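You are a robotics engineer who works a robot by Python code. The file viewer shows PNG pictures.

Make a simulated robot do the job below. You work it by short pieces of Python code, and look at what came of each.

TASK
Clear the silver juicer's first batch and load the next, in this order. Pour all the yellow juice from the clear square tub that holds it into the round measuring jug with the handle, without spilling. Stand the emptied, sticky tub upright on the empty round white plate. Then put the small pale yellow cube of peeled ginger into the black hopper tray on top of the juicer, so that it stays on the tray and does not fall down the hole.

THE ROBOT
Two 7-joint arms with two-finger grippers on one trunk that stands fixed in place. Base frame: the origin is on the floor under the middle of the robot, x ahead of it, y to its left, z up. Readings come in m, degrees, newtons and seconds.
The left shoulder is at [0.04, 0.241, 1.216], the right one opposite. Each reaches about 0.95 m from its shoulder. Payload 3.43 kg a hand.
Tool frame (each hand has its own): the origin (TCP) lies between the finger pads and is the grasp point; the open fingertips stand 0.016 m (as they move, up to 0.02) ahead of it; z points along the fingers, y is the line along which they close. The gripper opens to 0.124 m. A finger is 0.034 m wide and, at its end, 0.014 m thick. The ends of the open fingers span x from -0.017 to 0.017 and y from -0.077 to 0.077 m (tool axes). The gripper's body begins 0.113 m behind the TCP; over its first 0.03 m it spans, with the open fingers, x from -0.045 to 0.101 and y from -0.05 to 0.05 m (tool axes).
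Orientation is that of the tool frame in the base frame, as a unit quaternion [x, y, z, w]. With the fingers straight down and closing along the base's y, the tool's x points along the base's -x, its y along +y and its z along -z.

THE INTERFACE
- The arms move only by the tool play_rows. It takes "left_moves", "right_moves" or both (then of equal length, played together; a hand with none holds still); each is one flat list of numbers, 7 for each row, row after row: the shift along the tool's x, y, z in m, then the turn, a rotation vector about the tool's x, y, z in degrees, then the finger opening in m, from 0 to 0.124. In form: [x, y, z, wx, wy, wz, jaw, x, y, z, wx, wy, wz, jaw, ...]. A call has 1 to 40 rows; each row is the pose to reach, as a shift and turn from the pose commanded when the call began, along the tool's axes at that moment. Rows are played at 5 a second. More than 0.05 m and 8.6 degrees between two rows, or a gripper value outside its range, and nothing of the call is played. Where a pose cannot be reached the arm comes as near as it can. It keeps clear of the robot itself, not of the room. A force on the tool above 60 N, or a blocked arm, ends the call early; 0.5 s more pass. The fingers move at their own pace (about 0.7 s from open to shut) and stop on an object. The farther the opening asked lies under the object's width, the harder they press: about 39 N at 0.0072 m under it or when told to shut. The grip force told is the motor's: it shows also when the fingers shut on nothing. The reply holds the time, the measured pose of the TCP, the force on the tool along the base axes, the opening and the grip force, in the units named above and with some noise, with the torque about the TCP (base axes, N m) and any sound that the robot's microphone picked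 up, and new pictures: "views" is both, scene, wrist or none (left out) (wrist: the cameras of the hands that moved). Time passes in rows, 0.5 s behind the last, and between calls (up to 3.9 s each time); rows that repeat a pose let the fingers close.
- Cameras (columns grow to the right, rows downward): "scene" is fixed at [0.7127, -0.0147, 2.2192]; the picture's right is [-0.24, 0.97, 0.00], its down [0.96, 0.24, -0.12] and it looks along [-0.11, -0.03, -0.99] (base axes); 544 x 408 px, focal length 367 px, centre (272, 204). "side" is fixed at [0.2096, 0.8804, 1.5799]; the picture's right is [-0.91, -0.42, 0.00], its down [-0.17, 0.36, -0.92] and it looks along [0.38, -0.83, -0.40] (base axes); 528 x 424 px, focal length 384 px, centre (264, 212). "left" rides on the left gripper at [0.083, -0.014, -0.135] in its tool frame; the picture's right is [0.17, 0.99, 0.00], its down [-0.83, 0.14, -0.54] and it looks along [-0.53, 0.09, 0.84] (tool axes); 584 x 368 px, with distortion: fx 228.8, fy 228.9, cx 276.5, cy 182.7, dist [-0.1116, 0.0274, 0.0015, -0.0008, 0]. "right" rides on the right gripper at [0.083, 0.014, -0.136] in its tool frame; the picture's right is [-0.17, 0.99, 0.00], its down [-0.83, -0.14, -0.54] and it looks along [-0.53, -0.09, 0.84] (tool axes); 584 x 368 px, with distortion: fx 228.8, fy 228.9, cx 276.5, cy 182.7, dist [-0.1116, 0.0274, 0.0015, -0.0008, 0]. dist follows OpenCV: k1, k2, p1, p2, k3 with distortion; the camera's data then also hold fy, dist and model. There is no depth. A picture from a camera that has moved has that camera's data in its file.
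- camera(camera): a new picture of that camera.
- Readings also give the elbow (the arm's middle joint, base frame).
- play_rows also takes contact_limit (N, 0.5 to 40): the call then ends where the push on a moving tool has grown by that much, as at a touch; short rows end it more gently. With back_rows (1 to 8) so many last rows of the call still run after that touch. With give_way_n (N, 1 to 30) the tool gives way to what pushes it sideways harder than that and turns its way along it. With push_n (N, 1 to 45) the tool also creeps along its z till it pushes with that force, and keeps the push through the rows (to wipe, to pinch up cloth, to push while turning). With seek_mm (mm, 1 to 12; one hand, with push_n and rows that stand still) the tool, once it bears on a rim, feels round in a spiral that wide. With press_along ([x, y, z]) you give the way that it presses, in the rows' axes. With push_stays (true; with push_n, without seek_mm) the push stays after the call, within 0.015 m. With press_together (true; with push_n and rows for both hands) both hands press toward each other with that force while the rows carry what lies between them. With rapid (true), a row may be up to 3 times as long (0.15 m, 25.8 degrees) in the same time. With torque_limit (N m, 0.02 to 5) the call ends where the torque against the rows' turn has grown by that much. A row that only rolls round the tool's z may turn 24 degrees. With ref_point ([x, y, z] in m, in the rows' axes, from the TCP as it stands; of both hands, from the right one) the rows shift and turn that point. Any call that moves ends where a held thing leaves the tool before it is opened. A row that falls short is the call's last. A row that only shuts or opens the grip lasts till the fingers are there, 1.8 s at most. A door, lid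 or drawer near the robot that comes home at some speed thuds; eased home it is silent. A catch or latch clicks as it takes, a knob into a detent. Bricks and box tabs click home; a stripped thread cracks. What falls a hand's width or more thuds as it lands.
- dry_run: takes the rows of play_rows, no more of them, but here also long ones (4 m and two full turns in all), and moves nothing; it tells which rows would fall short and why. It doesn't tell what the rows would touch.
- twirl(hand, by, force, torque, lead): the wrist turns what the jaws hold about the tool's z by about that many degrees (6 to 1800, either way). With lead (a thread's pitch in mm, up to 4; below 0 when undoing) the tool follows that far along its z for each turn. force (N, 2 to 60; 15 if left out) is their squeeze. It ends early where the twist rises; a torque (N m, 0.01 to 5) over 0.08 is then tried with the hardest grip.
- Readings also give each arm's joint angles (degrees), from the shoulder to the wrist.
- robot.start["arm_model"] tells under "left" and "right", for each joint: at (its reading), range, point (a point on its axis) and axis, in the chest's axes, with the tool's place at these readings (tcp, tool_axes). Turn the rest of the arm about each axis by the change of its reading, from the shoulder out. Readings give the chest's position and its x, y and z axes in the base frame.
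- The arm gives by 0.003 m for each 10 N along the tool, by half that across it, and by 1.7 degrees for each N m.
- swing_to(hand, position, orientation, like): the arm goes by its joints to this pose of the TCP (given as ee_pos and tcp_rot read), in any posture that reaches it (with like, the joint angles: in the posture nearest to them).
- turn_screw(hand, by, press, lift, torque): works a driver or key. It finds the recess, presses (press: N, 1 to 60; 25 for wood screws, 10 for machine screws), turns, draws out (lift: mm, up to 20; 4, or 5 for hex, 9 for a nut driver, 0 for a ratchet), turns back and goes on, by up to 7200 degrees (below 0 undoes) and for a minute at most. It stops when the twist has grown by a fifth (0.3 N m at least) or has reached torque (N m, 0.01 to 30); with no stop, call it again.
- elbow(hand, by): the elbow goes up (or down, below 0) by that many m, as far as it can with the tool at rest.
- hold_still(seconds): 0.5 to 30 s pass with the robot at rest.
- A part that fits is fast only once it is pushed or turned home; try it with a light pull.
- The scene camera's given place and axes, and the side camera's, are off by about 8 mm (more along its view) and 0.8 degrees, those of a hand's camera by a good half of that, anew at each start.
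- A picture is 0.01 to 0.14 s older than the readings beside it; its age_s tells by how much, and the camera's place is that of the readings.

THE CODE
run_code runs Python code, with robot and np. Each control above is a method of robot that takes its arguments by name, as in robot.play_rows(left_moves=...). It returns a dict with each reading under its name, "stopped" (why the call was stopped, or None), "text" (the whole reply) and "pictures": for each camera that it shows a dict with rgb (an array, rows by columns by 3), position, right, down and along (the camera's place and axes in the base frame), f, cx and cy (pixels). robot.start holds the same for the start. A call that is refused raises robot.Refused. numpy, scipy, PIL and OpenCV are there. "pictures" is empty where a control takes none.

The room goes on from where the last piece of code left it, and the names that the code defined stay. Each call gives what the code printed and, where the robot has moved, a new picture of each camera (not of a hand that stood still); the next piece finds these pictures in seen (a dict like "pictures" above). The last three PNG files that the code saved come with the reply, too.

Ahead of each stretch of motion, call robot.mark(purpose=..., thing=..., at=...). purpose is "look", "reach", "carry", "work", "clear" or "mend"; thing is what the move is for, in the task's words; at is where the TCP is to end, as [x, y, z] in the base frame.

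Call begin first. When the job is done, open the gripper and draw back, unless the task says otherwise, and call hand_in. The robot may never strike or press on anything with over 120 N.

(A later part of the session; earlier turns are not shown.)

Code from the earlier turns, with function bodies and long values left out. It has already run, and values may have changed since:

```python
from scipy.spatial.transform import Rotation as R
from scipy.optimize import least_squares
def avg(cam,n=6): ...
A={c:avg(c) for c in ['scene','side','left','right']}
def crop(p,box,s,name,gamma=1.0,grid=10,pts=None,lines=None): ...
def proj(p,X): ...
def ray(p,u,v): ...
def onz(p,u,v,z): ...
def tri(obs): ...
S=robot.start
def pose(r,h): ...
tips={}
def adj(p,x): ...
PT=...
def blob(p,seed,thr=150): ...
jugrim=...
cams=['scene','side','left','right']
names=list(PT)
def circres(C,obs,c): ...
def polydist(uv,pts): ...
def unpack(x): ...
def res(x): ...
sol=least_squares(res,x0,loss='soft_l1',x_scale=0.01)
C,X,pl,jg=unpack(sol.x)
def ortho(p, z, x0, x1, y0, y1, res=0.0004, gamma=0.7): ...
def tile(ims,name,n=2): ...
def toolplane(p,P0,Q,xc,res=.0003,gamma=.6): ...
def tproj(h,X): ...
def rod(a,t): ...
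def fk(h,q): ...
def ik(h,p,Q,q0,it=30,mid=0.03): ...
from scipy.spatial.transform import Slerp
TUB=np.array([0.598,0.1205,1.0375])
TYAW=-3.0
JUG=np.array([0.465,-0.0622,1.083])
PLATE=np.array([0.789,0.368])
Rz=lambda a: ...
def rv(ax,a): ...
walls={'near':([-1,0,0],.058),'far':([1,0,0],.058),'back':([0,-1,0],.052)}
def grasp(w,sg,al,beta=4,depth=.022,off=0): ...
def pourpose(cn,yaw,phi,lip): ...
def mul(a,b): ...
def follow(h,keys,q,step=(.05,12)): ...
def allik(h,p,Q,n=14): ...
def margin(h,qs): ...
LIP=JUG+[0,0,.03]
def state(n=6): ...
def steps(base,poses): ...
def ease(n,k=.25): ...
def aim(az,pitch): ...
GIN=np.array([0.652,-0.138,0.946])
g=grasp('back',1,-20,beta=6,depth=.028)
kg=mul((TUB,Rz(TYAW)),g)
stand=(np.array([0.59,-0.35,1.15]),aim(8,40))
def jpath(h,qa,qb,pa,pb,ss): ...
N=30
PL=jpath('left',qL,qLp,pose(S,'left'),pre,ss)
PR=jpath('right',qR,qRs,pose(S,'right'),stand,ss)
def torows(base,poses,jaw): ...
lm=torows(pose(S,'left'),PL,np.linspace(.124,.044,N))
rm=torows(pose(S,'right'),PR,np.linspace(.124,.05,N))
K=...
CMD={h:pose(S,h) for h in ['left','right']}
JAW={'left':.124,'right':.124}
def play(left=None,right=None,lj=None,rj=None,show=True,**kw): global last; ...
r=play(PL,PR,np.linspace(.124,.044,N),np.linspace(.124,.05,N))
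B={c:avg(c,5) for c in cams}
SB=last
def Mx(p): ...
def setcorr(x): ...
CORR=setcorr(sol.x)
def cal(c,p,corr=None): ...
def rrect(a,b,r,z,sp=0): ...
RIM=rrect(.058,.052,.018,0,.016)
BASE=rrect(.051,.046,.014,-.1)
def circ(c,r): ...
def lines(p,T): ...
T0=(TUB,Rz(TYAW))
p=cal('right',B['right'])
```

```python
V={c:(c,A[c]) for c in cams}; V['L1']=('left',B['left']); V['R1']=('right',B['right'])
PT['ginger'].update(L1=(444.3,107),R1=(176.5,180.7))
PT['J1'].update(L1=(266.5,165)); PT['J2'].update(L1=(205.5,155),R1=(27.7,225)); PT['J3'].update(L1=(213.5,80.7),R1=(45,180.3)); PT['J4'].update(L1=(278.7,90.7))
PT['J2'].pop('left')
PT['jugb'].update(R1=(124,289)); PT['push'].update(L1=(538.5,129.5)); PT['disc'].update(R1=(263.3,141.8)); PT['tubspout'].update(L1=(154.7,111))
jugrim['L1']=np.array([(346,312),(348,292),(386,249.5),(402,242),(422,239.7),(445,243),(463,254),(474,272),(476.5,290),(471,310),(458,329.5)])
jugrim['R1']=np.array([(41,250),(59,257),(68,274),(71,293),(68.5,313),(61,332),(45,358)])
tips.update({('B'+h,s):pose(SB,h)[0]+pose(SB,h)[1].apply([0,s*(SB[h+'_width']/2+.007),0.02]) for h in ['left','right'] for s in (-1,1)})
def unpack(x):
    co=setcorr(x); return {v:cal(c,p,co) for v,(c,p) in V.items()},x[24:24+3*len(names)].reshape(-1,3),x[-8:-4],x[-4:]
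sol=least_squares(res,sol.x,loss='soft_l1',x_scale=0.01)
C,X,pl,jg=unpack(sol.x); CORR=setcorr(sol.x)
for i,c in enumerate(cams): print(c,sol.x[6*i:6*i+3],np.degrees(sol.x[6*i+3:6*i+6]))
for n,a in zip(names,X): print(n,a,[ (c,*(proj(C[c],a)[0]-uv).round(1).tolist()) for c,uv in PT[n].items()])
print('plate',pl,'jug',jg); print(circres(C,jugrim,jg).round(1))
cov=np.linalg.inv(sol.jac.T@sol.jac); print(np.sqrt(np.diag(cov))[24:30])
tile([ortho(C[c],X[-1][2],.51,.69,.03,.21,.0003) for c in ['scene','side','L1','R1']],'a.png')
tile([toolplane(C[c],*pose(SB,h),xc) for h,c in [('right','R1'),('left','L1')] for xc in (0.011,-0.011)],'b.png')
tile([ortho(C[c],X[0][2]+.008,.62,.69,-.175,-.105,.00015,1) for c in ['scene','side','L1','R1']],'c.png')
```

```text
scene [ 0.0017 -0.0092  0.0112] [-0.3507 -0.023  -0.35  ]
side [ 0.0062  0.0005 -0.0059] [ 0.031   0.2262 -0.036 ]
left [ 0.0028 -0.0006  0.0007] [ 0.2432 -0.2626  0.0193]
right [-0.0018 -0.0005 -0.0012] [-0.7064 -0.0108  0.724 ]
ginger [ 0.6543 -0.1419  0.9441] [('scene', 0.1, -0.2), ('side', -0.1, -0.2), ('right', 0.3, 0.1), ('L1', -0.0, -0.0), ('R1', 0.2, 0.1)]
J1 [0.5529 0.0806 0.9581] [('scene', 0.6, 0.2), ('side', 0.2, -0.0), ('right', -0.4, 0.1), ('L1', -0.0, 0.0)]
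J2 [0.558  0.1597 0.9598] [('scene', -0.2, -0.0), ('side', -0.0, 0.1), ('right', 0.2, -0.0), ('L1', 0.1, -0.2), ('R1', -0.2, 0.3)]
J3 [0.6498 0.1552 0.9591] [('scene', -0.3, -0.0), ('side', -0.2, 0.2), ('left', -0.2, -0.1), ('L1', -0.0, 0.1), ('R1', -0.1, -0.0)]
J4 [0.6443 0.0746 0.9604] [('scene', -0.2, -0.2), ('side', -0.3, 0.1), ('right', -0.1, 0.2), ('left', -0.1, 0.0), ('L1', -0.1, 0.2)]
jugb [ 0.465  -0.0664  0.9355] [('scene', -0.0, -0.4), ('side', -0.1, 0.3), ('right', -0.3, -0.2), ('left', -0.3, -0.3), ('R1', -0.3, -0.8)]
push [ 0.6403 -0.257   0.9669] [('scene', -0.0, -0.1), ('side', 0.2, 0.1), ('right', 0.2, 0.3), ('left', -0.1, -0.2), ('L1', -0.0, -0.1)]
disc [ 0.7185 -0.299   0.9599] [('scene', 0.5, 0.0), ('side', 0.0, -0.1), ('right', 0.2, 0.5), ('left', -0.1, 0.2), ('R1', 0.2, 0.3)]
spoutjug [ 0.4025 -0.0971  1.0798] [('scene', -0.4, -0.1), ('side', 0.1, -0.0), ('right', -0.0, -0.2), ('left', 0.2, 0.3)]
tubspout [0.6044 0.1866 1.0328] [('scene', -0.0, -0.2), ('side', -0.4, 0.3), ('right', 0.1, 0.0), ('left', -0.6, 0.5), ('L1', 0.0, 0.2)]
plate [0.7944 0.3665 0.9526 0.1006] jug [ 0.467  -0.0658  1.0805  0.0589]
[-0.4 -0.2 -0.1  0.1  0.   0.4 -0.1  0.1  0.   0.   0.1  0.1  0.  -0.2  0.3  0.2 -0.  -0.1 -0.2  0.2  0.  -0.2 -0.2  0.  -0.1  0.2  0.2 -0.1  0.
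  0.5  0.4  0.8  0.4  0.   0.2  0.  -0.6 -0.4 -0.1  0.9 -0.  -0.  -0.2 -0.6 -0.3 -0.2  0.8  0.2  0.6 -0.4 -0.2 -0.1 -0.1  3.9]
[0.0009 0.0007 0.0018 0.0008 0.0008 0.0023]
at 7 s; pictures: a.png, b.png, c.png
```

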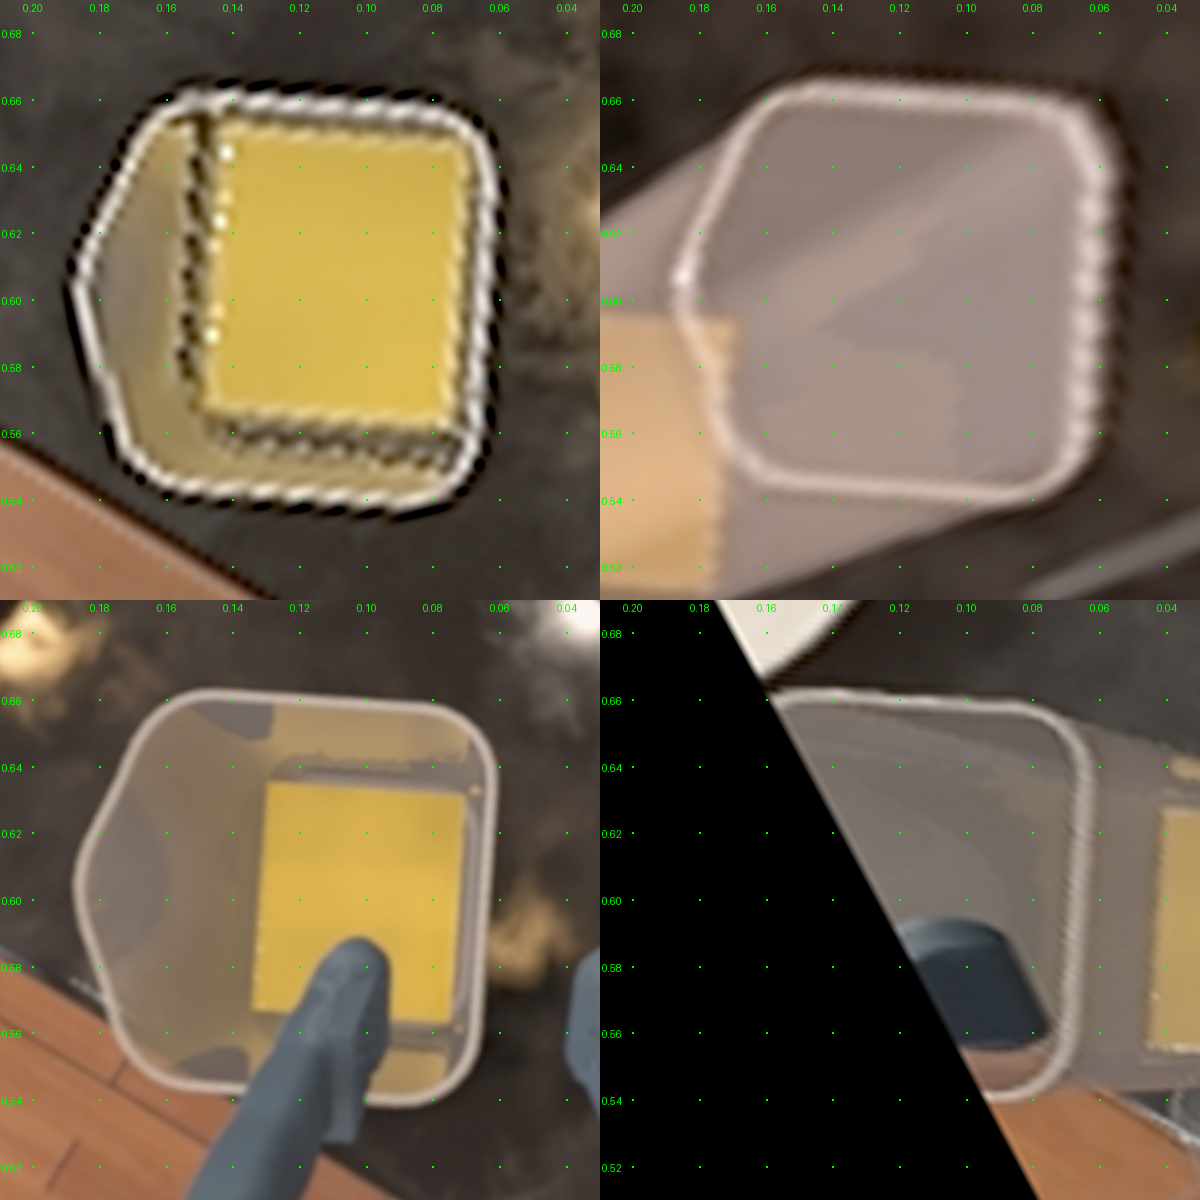

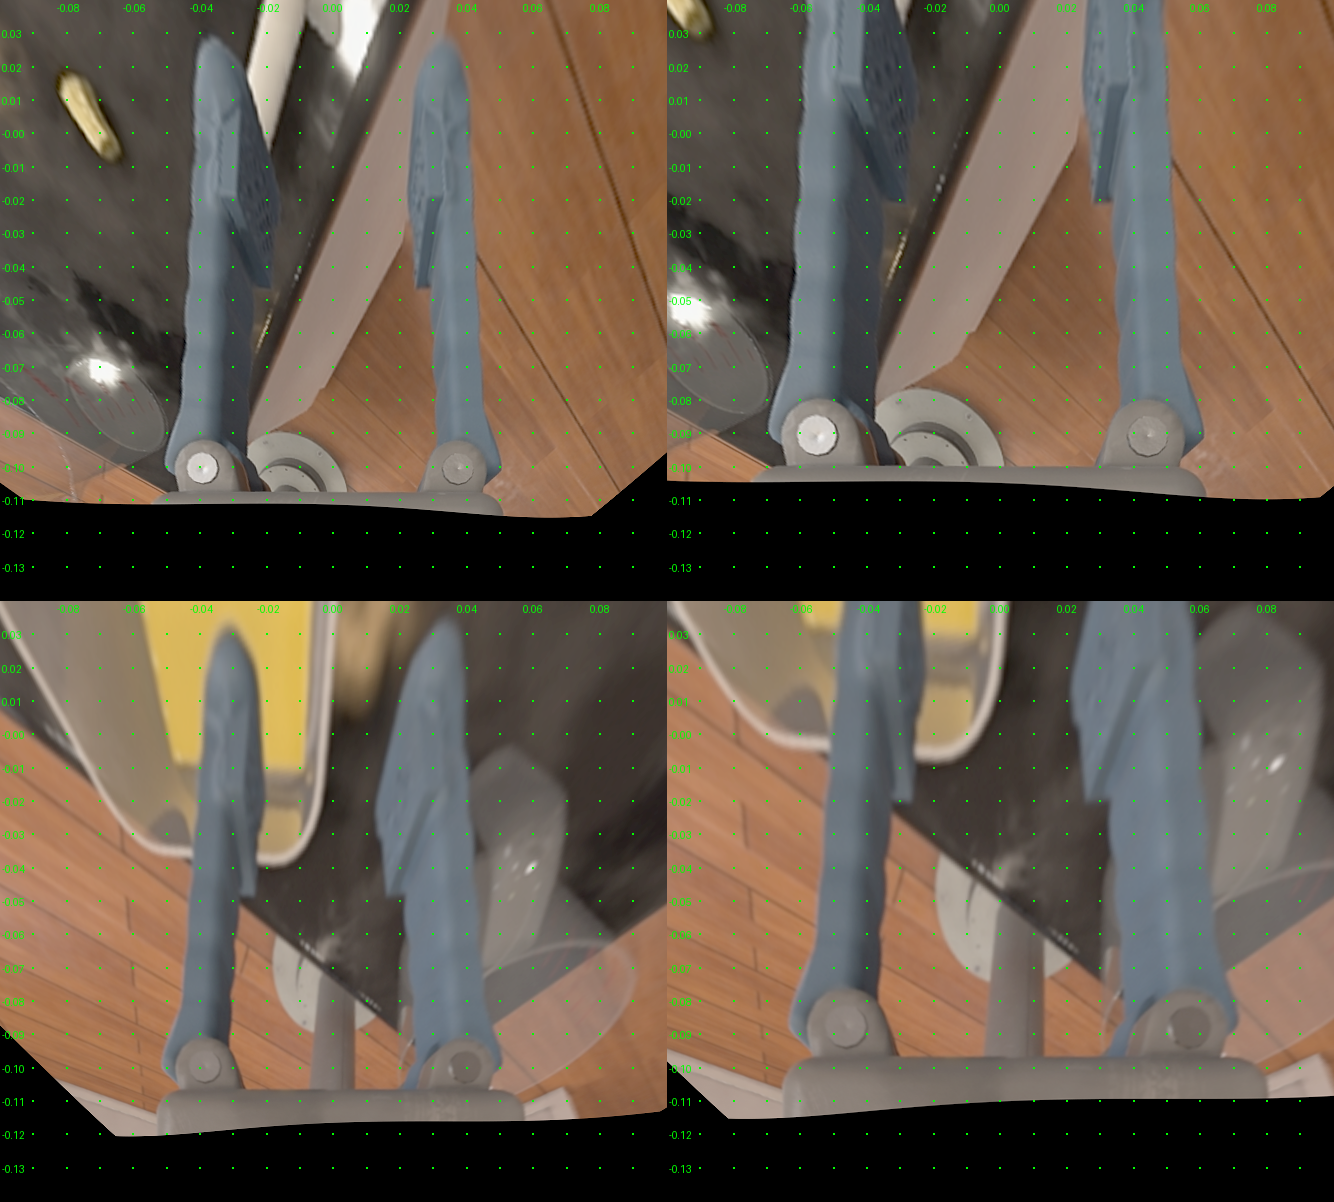

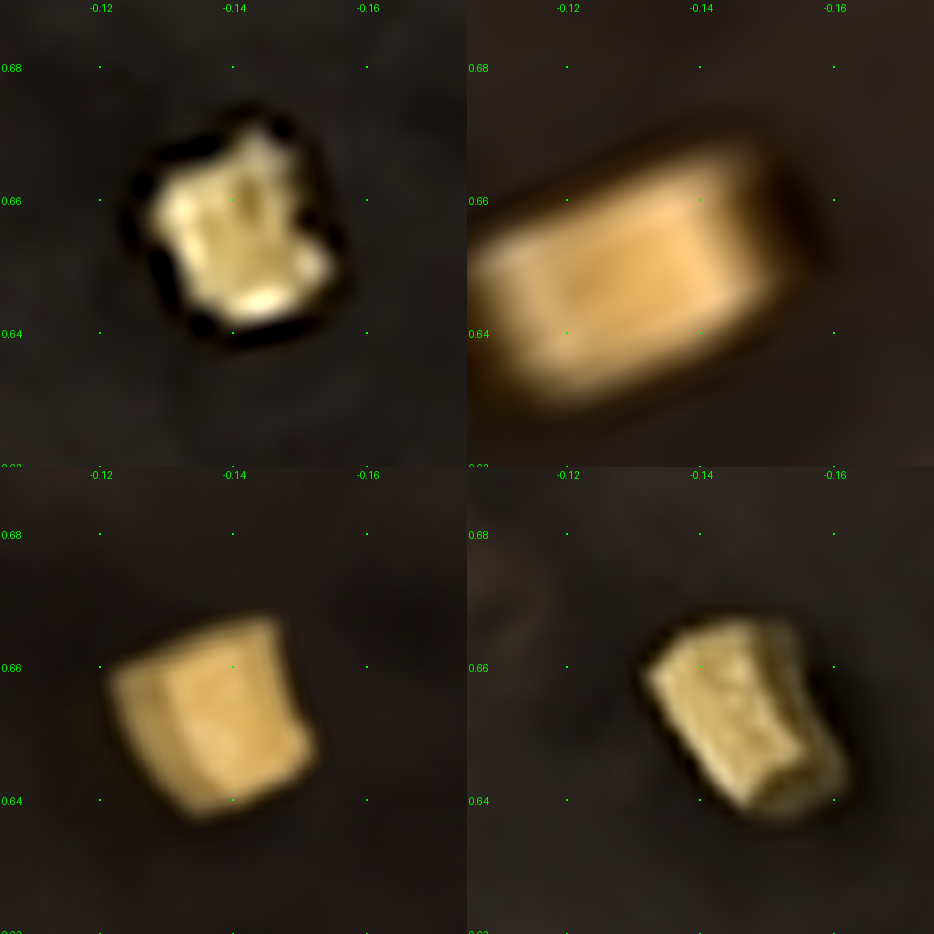

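```python
TUB=np.array([0.6012,0.1175,1.033]); TYAW=-3.2; JUG=np.array([0.4665,-0.066,1.080]); PLATE=np.array([0.7944,0.3665]); ZC=0.934
walls['back']=([0,-1,0],.053); T0=(TUB,Rz(TYAW))
rimw=np.array([(0.6605,.118),(0.662,.148),(0.660,.157),(0.654,.164),(0.645,.169),(0.63,.176),(0.615,.184),(0.604,.1865),(0.592,.184),(0.575,.178),(0.56,.1735),(0.551,.168),(0.5455,.160),(0.544,.15),(0.542,.118),(0.540,.089),(0.542,.078),(0.549,.070),(0.56,.0665),(0.6,.0645),(0.637,.0625),(0.648,.065),(0.655,.072),(0.658,.082),(0.6605,.118)])
RIM=Rz(TYAW).inv().apply(np.c_[rimw-TUB[:2],np.zeros(len(rimw))]); BASE=rrect(.052,.047,.014,-.099)
def line(a,b,n,k=.3):
    sl=Slerp([0,1],R.concatenate([a[1],b[1]])); return [(a[0]+(b[0]-a[0])*s,sl(min(s,1))) for s in ease(n,k)]
g=grasp('back',1,-20,beta=8,depth=.028,off=-.002); kg=mul(T0,g); print(kg[0])
Pp=line(CMD['left'],kg,8)+[kg]*5
r=play(Pp,lj=[.044,.042,.04,.037,.034,.031,.028,.025,.016,.0,0,0,0])
```

```text
[0.5964 0.0668 1.005 ]
left t 10.3 stopped None pos [0.5976 0.0662 1.0061] err [ 0.0012 -0.0006  0.0011] [ 0.15  0.24 -0.01] 
  F [0.2, 0.1, 0.8] T [-0.03, 0.02, -0.02] w 0.003 34.8 q [110.9, 18.3, -114.6, 96.2, -118.3, 85.5, 48.0] elbow [0.3769, 0.3274, 1.3325]
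at 10 s; pictures: scene, left, side
```

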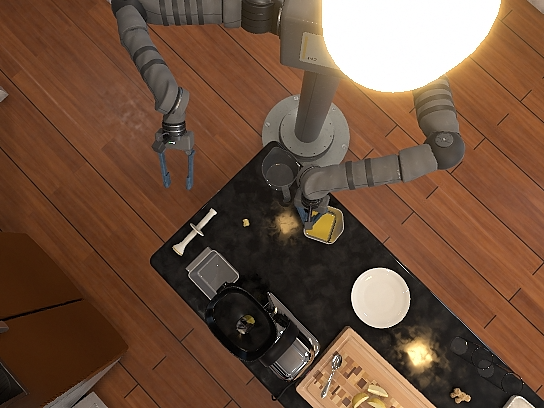

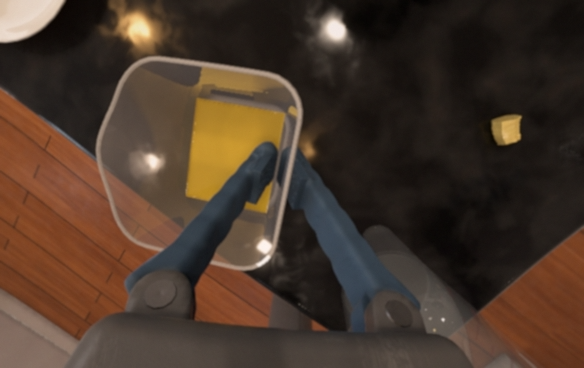

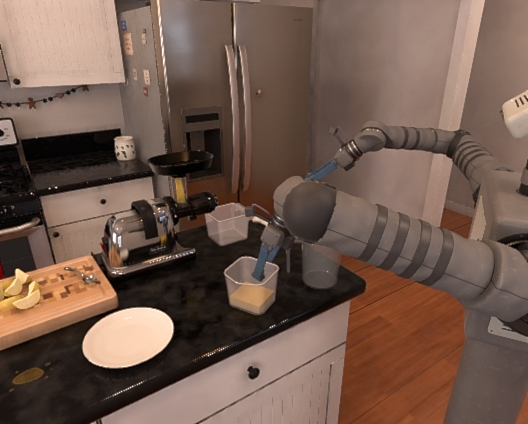

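```python
from scipy.ndimage import map_coordinates,gaussian_filter
from scipy.interpolate import PchipInterpolator
from scipy.optimize import minimize
s_=np.r_[0,np.cumsum(np.linalg.norm(np.diff(RIM,axis=0),axis=1))]; RIMD=PchipInterpolator(s_,RIM)(np.linspace(0,s_[-1],121))
def inv(a): return -a[1].inv().apply(a[0]),a[1].inv()
PINCH=np.array([0,0,.011])
def perturb(H,x):
    r=R.from_rotvec(np.radians(x[:3])); return PINCH+r.apply(H[0]-PINCH)+np.array(x[3:])/1000,r*H[1]
def track(p,tool,H,wide=True):
    b=p['rgb'][...,2].astype(float); G1=np.clip(gaussian_filter(b,1.2)-gaussian_filter(b,4),-4,12)
    def sc(x):
        T=mul(tool,perturb(H,x)); uv=proj(p,T[0]+T[1].apply(RIMD)); return -map_coordinates(G1,uv[:,::-1].T,order=1).mean()+.03*np.sum(np.array(x[3:])**2)
    c=[[a,b_,c_,0,0,0] for a in np.arange(-24,25,1.5) for b_ in (-9,-6,-3,0,3,6,9) for c_ in (-3,0,3)]
    c.sort(key=sc); o=min((minimize(sc,x,method='Powell') for x in c[:4]),key=lambda o:o.fun)
    return o.x,o.fun
def look(name='a.png',H=None,p=None):
    if p is None: p=avg('left',3)
    p=cal('left',p); tool=mul((p['position'],R.from_matrix(Mx(p))),CAM2TOOL)
    x,f=track(p,tool,H0); H=perturb(H0,x); T=mul(tool,H)
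    print('in hand',x.round(1),round(f,1),'tub rim centre',T[0],'up',T[1].apply([0,0,1]),'tilt',np.degrees(np.arccos(T[1].apply([0,0,1])[2])).round(1))
    crop(p,(0,0,584,368),2,name,.7,grid=0,lines=lines(p,T)); return H,T
pB=cal('left',B['left']); pG=avg('left',4); p=cal('left',pG)
CAM2TOOL=mul(inv((p['position'],R.from_matrix(Mx(p)))),pose(last,'left'))
H0=mul(inv(pose(last,'left')),T0)
H,T=look(p=pG)
```

```text
in hand [-3.7 -3.2 -0.3 -1.4  0.5 -3.1] -8.5 tub rim centre [0.6014 0.1188 1.0323] up [0.061  0.0583 0.9964] tilt 4.8
at 10 s; pictures: a.png
```

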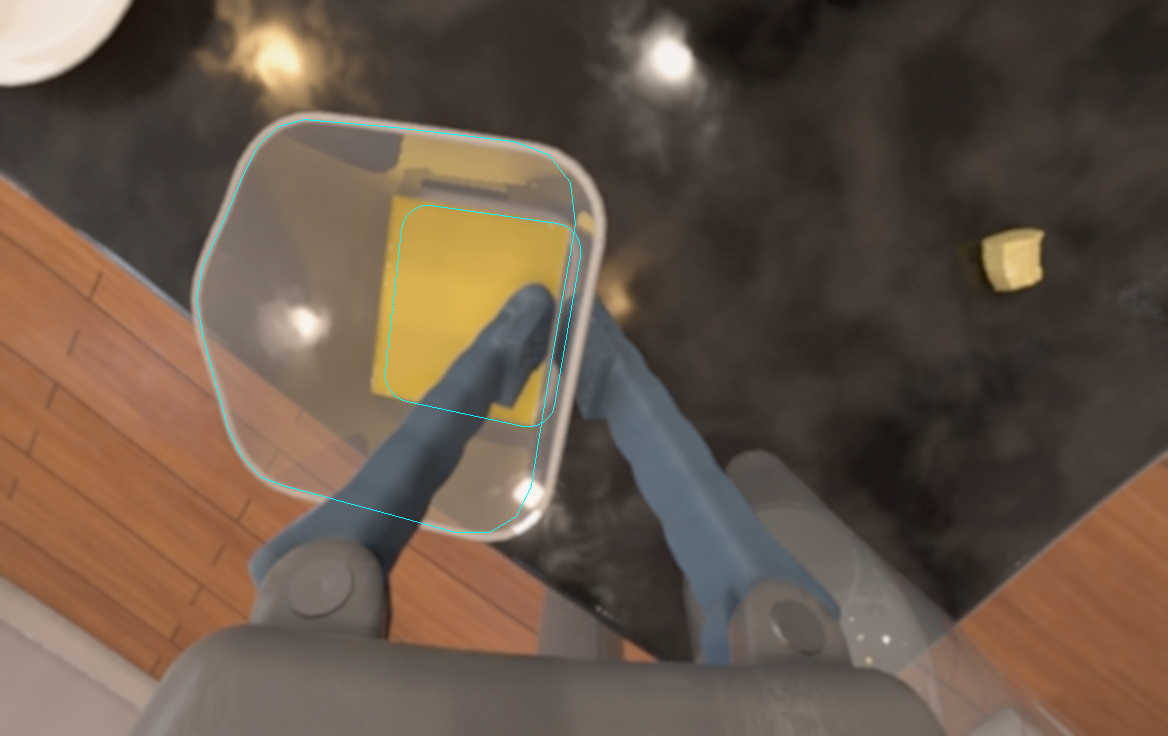

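```python
from scipy.optimize import differential_evolution
def track(p,tool,H):
    b=p['rgb'][...,2].astype(float); G0=np.clip(gaussian_filter(b,1.2)-gaussian_filter(b,4),-2,14)
    def sc(x,G1):
        T=mul(tool,perturb(H,x)); uv=proj(p,T[0]+T[1].apply(RIMD)); return -map_coordinates(G1,uv[:,::-1].T,order=1).mean()+.004*np.sum(np.array(x[3:])**2)
    Gs=gaussian_filter(np.maximum(G0,0),2)*1.5
    o=differential_evolution(sc,[(-25,25),(-12,12),(-5,5),(-7,7),(-6,6),(-7,7)],args=(Gs,),popsize=25,maxiter=80,seed=1,polish=False,tol=.003)
    o=minimize(sc,o.x,args=(G0,),method='Powell'); return o.x,o.fun
JC=np.array([[sx*.046,sy*.040,-.0735] for sx,sy in [(1,1),(1,-1),(-1,-1),(-1,1),(1,1)]])
def lines(p,T): return [proj(p,T[0]+T[1].apply(RIMD)),proj(p,T[0]+T[1].apply(JC)),proj(p,circ(JUG,.0587))]
H,T=look(p=pG)
p=cal('side',avg('side',3)); crop(p,(205,215,355,325),7,'b.png',0.7,lines=lines(p,T),grid=0)
p=cal('right',avg('right',3)); crop(p,(0,130,160,360),4,'c.png',0.7,lines=lines(p,T),grid=0)
```

```text
in hand [ 0.1  0.9  1.4 -2.1  4.  -1.7] -12.7 tub rim centre [0.5992 0.1132 1.0338] up [-0.0139 -0.0096  0.9999] tilt 1.0
at 10 s; pictures: a.png, b.png, c.png
```

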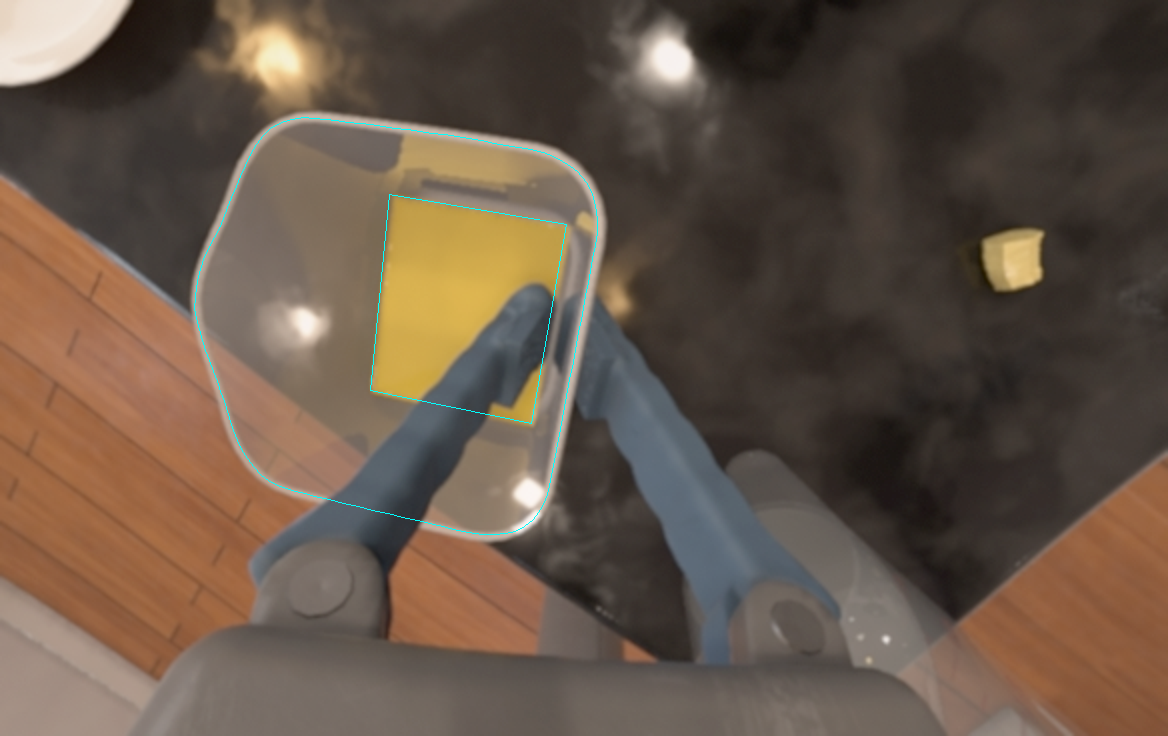

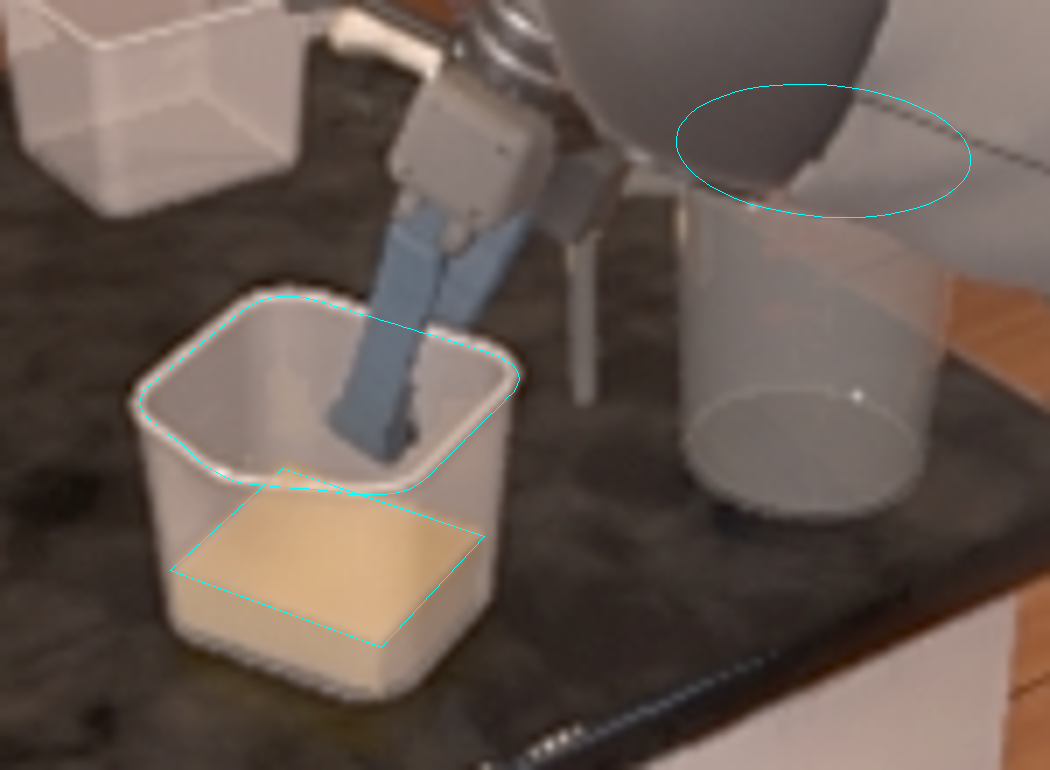

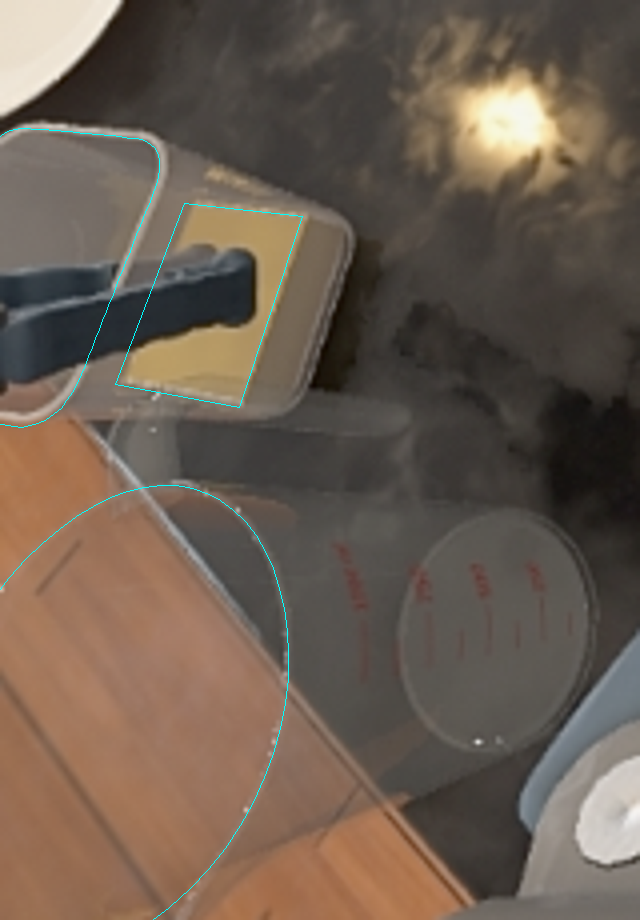

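```python
Hg=H; H0=H; Tg=T; grip_pose=pose(last,'left')
robot.mark(purpose='carry',thing='clear square tub of juice',at=[0.42,-0.14,1.19])
a=CMD['left']; r=play(line(a,(a[0]+[0,0,.06],a[1]),7,.45))
H,T=look()
```

```text
left t 12.1 stopped None pos [0.5977 0.0655 1.0647] err [ 0.0013 -0.0013 -0.0003] [-0.19  0.14 -0.08] 
  F [0.3, -0.7, -1.3] T [-0.12, 0.03, -0.03] w 0.0031 35.1 q [116.3, 18.7, -112.4, 94.8, -114.0, 89.7, 42.5] elbow [0.3659, 0.3276, 1.3655]
in hand [-1.9 -0.9  0.4 -0.   0.1 -0.7] -12.8 tub rim centre [0.6011 0.1137 1.0931] up [0.0062 0.0207 0.9998] tilt 1.2
at 12 s; pictures: scene, left, side, a.png
```

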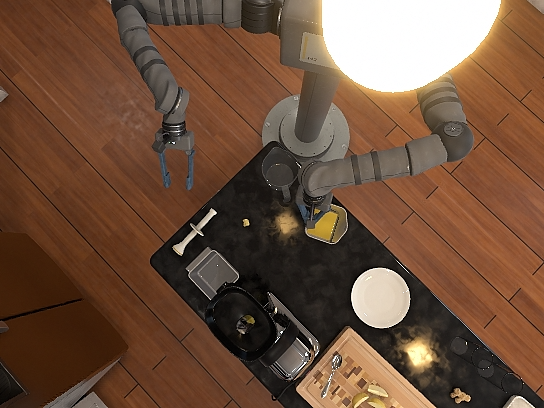

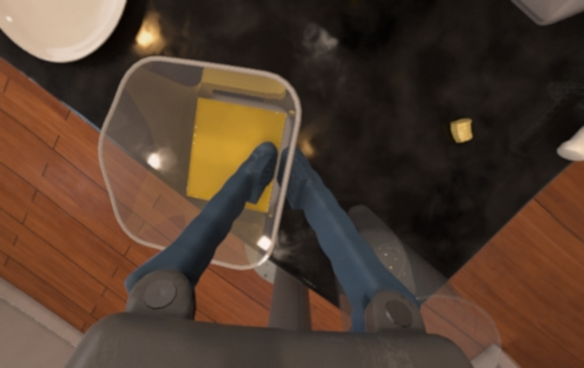

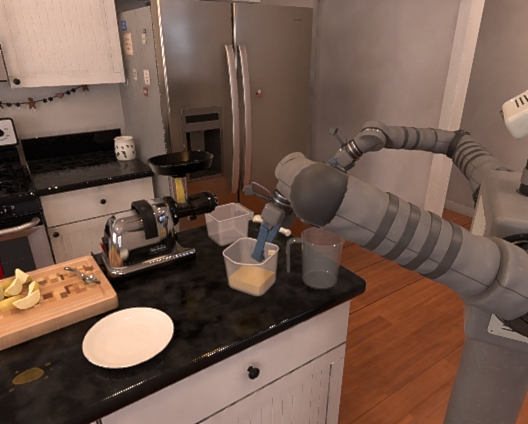

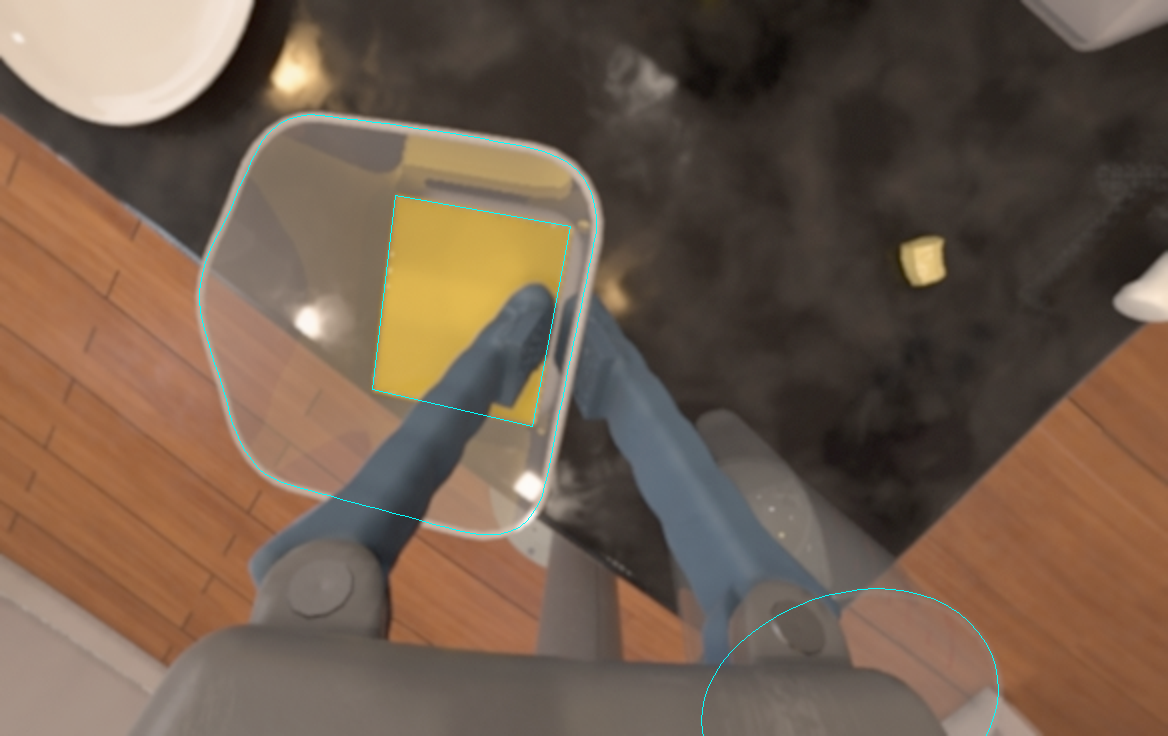

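```python
from scipy.spatial import cKDTree
from scipy.interpolate import CubicSpline
th=np.radians(np.arange(0,360,3)); dth=np.abs((np.degrees(th)-206+180)%360-180); rr=.060+.013*np.clip(1-dth/40,0,1)
JP=np.concatenate([np.c_[JUG[0]+(rr-.09*dz)*np.cos(th),JUG[1]+(rr-.09*dz)*np.sin(th),th*0+JUG[2]-dz] for dz in np.arange(0,.1,.005)]+
   [np.array([JUG+Rz(26).apply([a,b,-.008]) for a in np.arange(.06,.112,.004) for b in (-.011,0,.011)])])
B2=RIMD*[.052/.0587,.047/.053,1]; B2[:,1]=np.minimum(B2[:,1],.047); B2[:,2]=-.099
TS=np.concatenate([(RIMD*1.03)*(1-s)+B2*s for s in np.linspace(0,1,26)]+[B2*[s,s,1] for s in np.linspace(0,1,12)])
HS=np.array([[x,y,z] for x in np.linspace(-.045,.101,12) for y in np.linspace(-.05,.05,8) for z in np.linspace(-.113,-.17,5)])
JT=cKDTree(JP)
def clr(T): return JT.query(T[0]+T[1].apply(TS))[0].min()
def hclr(K): return JT.query(K[0]+K[1].apply(HS))[0].min()
DT=Rz(43).apply([1,0,0]); LIPT=RIMD[(RIMD@DT).argmax()]; PY=5.0; DW=Rz(PY).apply(DT); print(LIPT,DW)
hz=PchipInterpolator([0,20,36,50,65,80,95,115,130],[.125,.115,.092,.062,.042,.029,.025,.028,.04])
bk=PchipInterpolator([0,36,50,80,115,130],[.012,.014,.014,.012,.004,.002])
def tubpour(phi):
    Q=Rz(PY)*rv(np.cross([0,0,1],DT),phi); lip=JUG-bk(phi)*DW+[0,0,hz(phi)]; return lip-Q.apply(LIPT),Q
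for ph in (0,20,30,36,43,50,58,65,80,95,105,115):
    Tt=tubpour(ph); K=mul(Tt,inv(H)); print(ph,round(clr(Tt),3),round(hclr(K),3),K[0])
def bez(P,s):
    P=[np.array(p,float) for p in P]
    while len(P)>1: P=[a+(b-a)*s for a,b in zip(P[:-1],P[1:])]
    return P[0]
def arcs(P,ss):
    u=np.linspace(0,1,200); c=np.array([bez(P,s) for s in u]); L=np.r_[0,np.cumsum(np.linalg.norm(np.diff(c,axis=0),axis=1))]
    return [bez(P,np.interp(s*L[-1],L,u)) for s in ss]
sm=lambda s:(lambda t:t*t*(3-2*t))(np.clip(s,0,1))
Tc=mul(CMD['left'],H); Te=tubpour(36); ss=ease(20,.3); sl=Slerp([0,1],R.concatenate([Tc[1],Te[1]]))
TP=[(p,sl(sm((s-.3)/.7))) for p,s in zip(arcs([Tc[0],Tc[0]+[0,0,.15],Te[0]+[.08,.10,.05],Te[0]],ss),np.arange(1,21)/20)]
KP=[mul(t,inv(H)) for t in TP]; print([round(clr(t),3) for t in TP],steps(CMD['left'],KP))
print(robot.dry_run(left_moves=torows(CMD['left'],KP+[mul(tubpour(ph),inv(H)) for ph in range(45,121,5)],0))['text'])
```

```text
[0.0551 0.0449 0.    ] [0.6691 0.7431 0.    ]
0 0.026 0.213 [ 0.4135 -0.1714  1.1771]
20 0.026 0.233 [ 0.4102 -0.1751  1.2036]
30 0.021 0.227 [ 0.412  -0.1731  1.209 ]
36 0.02 0.213 [ 0.4142 -0.1707  1.2092]
43 0.021 0.192 [ 0.4177 -0.1667  1.2059]
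50 0.02 0.171 [ 0.4222 -0.1618  1.202 ]
58 0.02 0.15 [ 0.4285 -0.1548  1.2017]
65 0.02 0.134 [ 0.435  -0.1476  1.2025]
80 0.023 0.099 [ 0.4514 -0.1294  1.2044]
95 0.033 0.066 [ 0.471  -0.1076  1.2088]
105 0.042 0.048 [ 0.4851 -0.0919  1.2114]
115 0.044 0.033 [ 0.4988 -0.0767  1.2121]
[np.float64(0.073), np.float64(0.073), np.float64(0.073), np.float64(0.07), np.float64(0.065), np.float64(0.056), np.float64(0.049), np.float64(0.048), np.float64(0.051), np.float64(0.057), np.float64(0.059), np.float64(0.055), np.float64(0.045), np.float64(0.045), np.float64(0.051), np.float64(0.043), np.float64(0.031), np.float64(0.021), np.float64(0.02), np.float64(0.02)] (np.float64(0.025636763917775345), np.float64(3.891953191617158))
every row is in reach
at 12 s; pictures: scene, side
```

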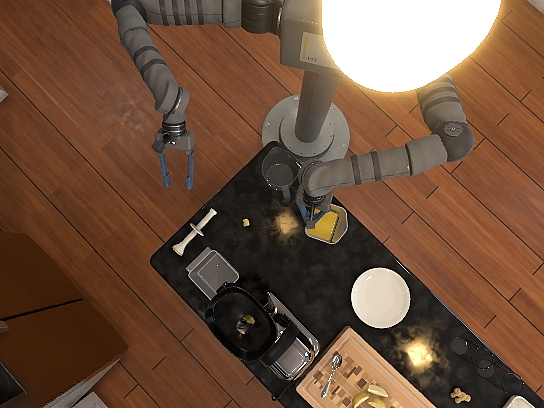

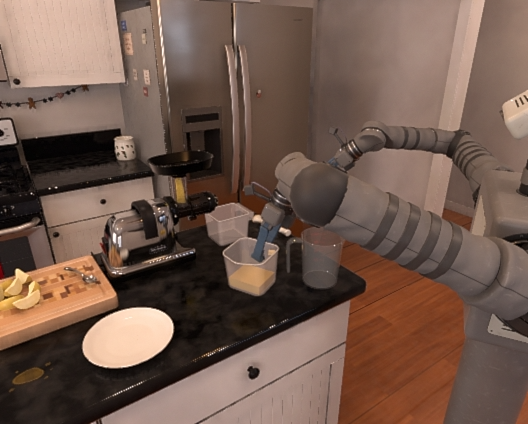

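```python
Te=tubpour(30); sl=Slerp([0,1],R.concatenate([Tc[1],Te[1]]))
TP=[(p,sl(sm((s-.3)/.7))) for p,s in zip(arcs([Tc[0],Tc[0]+[0,0,.15],Te[0]+[.08,.10,.045],Te[0]],ss),np.arange(1,21)/20)]
KP=[mul(t,inv(H)) for t in TP]; print(min(clr(t) for t in TP))
robot.mark(purpose='carry',thing='clear square tub of juice',at=[float(v) for v in KP[-1][0]])
r=play(KP)
H1=H; H,T=look(); print('lip',T[0]+T[1].apply(LIPT)-JUG,'clear',clr(T))
```

```text
0.02094339152181754
left t 16.7 stopped None pos [ 0.4118 -0.1751  1.2094] err [-0.0002 -0.002   0.0004] [ 0.21 -0.14  0.1 ] 
  F [-0.5, 0.0, -1.5] T [-0.06, -0.02, -0.01] w 0.0031 35.4 q [120.8, -2.3, -88.6, 79.5, -89.3, 102.4, 59.1] elbow [0.3547, 0.1936, 1.4016]
in hand [-2.   0.4  0.8 -0.3 -0.  -0.4] -12.9 tub rim centre [ 0.4141 -0.1215  1.2178] up [0.3112 0.3666 0.8768] tilt 28.7
lip [-0.0069 -0.0128  0.1038] clear 0.021068837330477
at 17 s; pictures: scene, left, side, a.png
```

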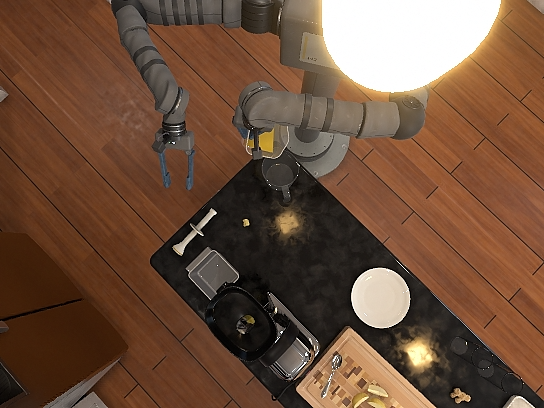

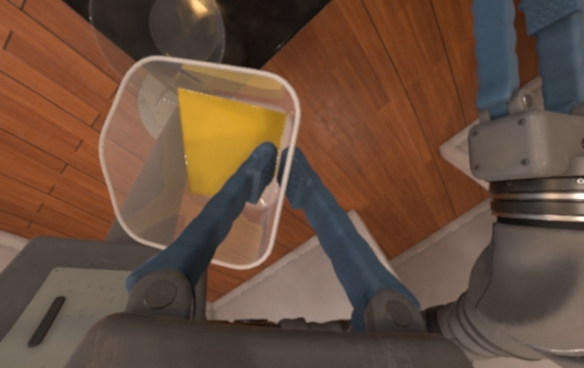

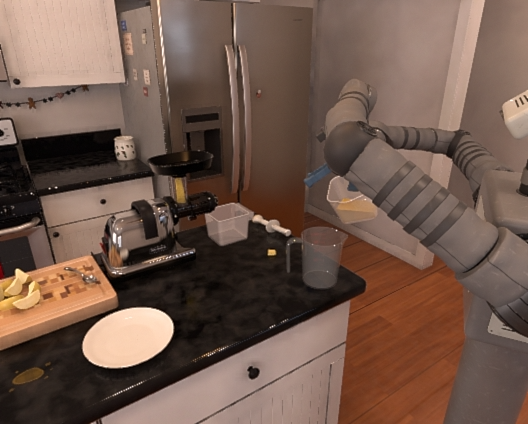

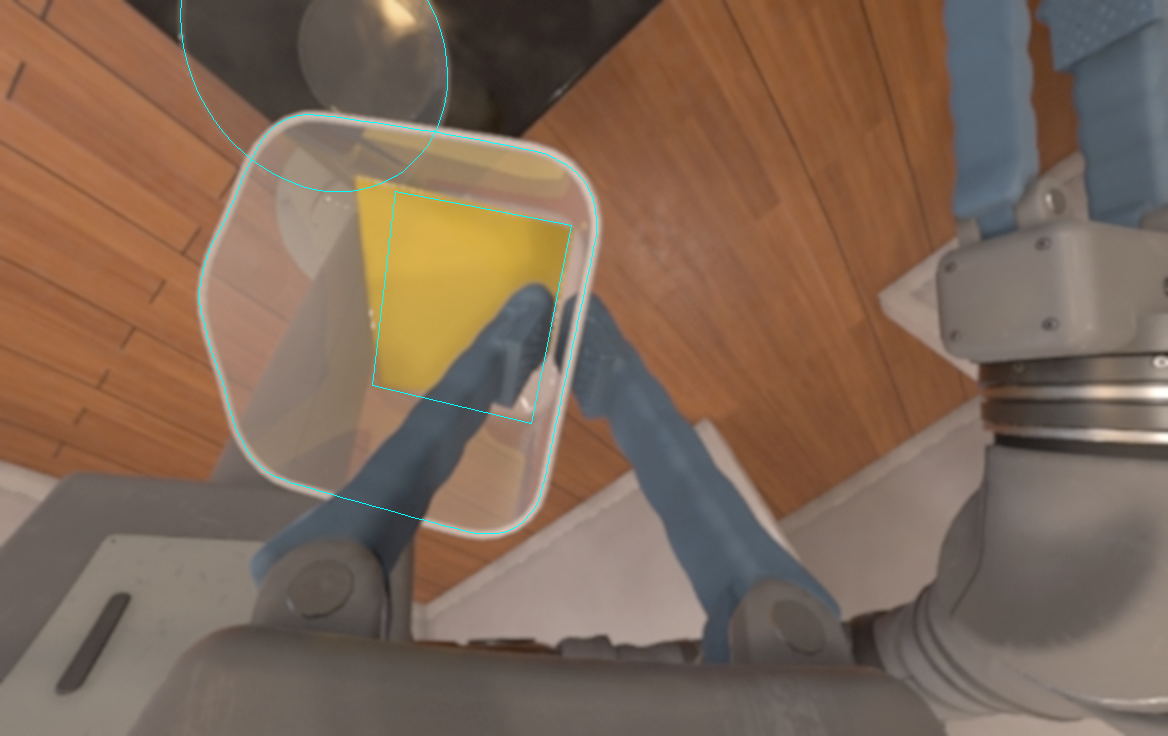

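```python
robot.mark(purpose='work',thing='pour the juice from the tub into the measuring jug',at=[float(v) for v in mul(tubpour(112),inv(H1))[0]])
phis=30+np.cumsum([1,2.2,3,3,3,2.6,2.2,1.8,1.5,1.3,1.2,1.2,1.2,1.2,1.1,1,.7]); print(phis[-1])
r=play([mul(tubpour(ph),inv(H1)) for ph in phis],views='both')
print(r['pictures'].keys())
H,T=look(p=r['pictures']['left']); print('lip',T[0]+T[1].apply(LIPT)-JUG,'clear',clr(T))
if 'side' in r['pictures']: crop(r['pictures']['side'],(260,160,400,320),6,'b.png',.7,grid=0)
crop(avg('right',1),(0,190,220,368),5,'c.png',.7,grid=0)
```

```text
59.2
left t 20.4 stopped None pos [ 0.4295 -0.1547  1.2018] err [-0.     -0.0011 -0.    ] [ 0.19 -0.23  0.16] 
  F [-0.6, -0.1, -2.5] T [-0.04, -0.03, -0.01] w 0.0031 36.3 q [103.0, 10.1, -78.9, 82.1, -79.1, 93.1, 56.6] elbow [0.3958, 0.2733, 1.3034]
dict_keys(['scene', 'left'])
in hand [-2.4  0.   0.5 -0.4  0.1 -0.9] -12.6 tub rim centre [ 0.4295 -0.1017  1.1903] up [0.5556 0.6474 0.5217] tilt 58.6
lip [-0.0084 -0.0116  0.0499] clear 0.020497460354052175
at 22 s; pictures: scene, left, side, a.png, c.png
```

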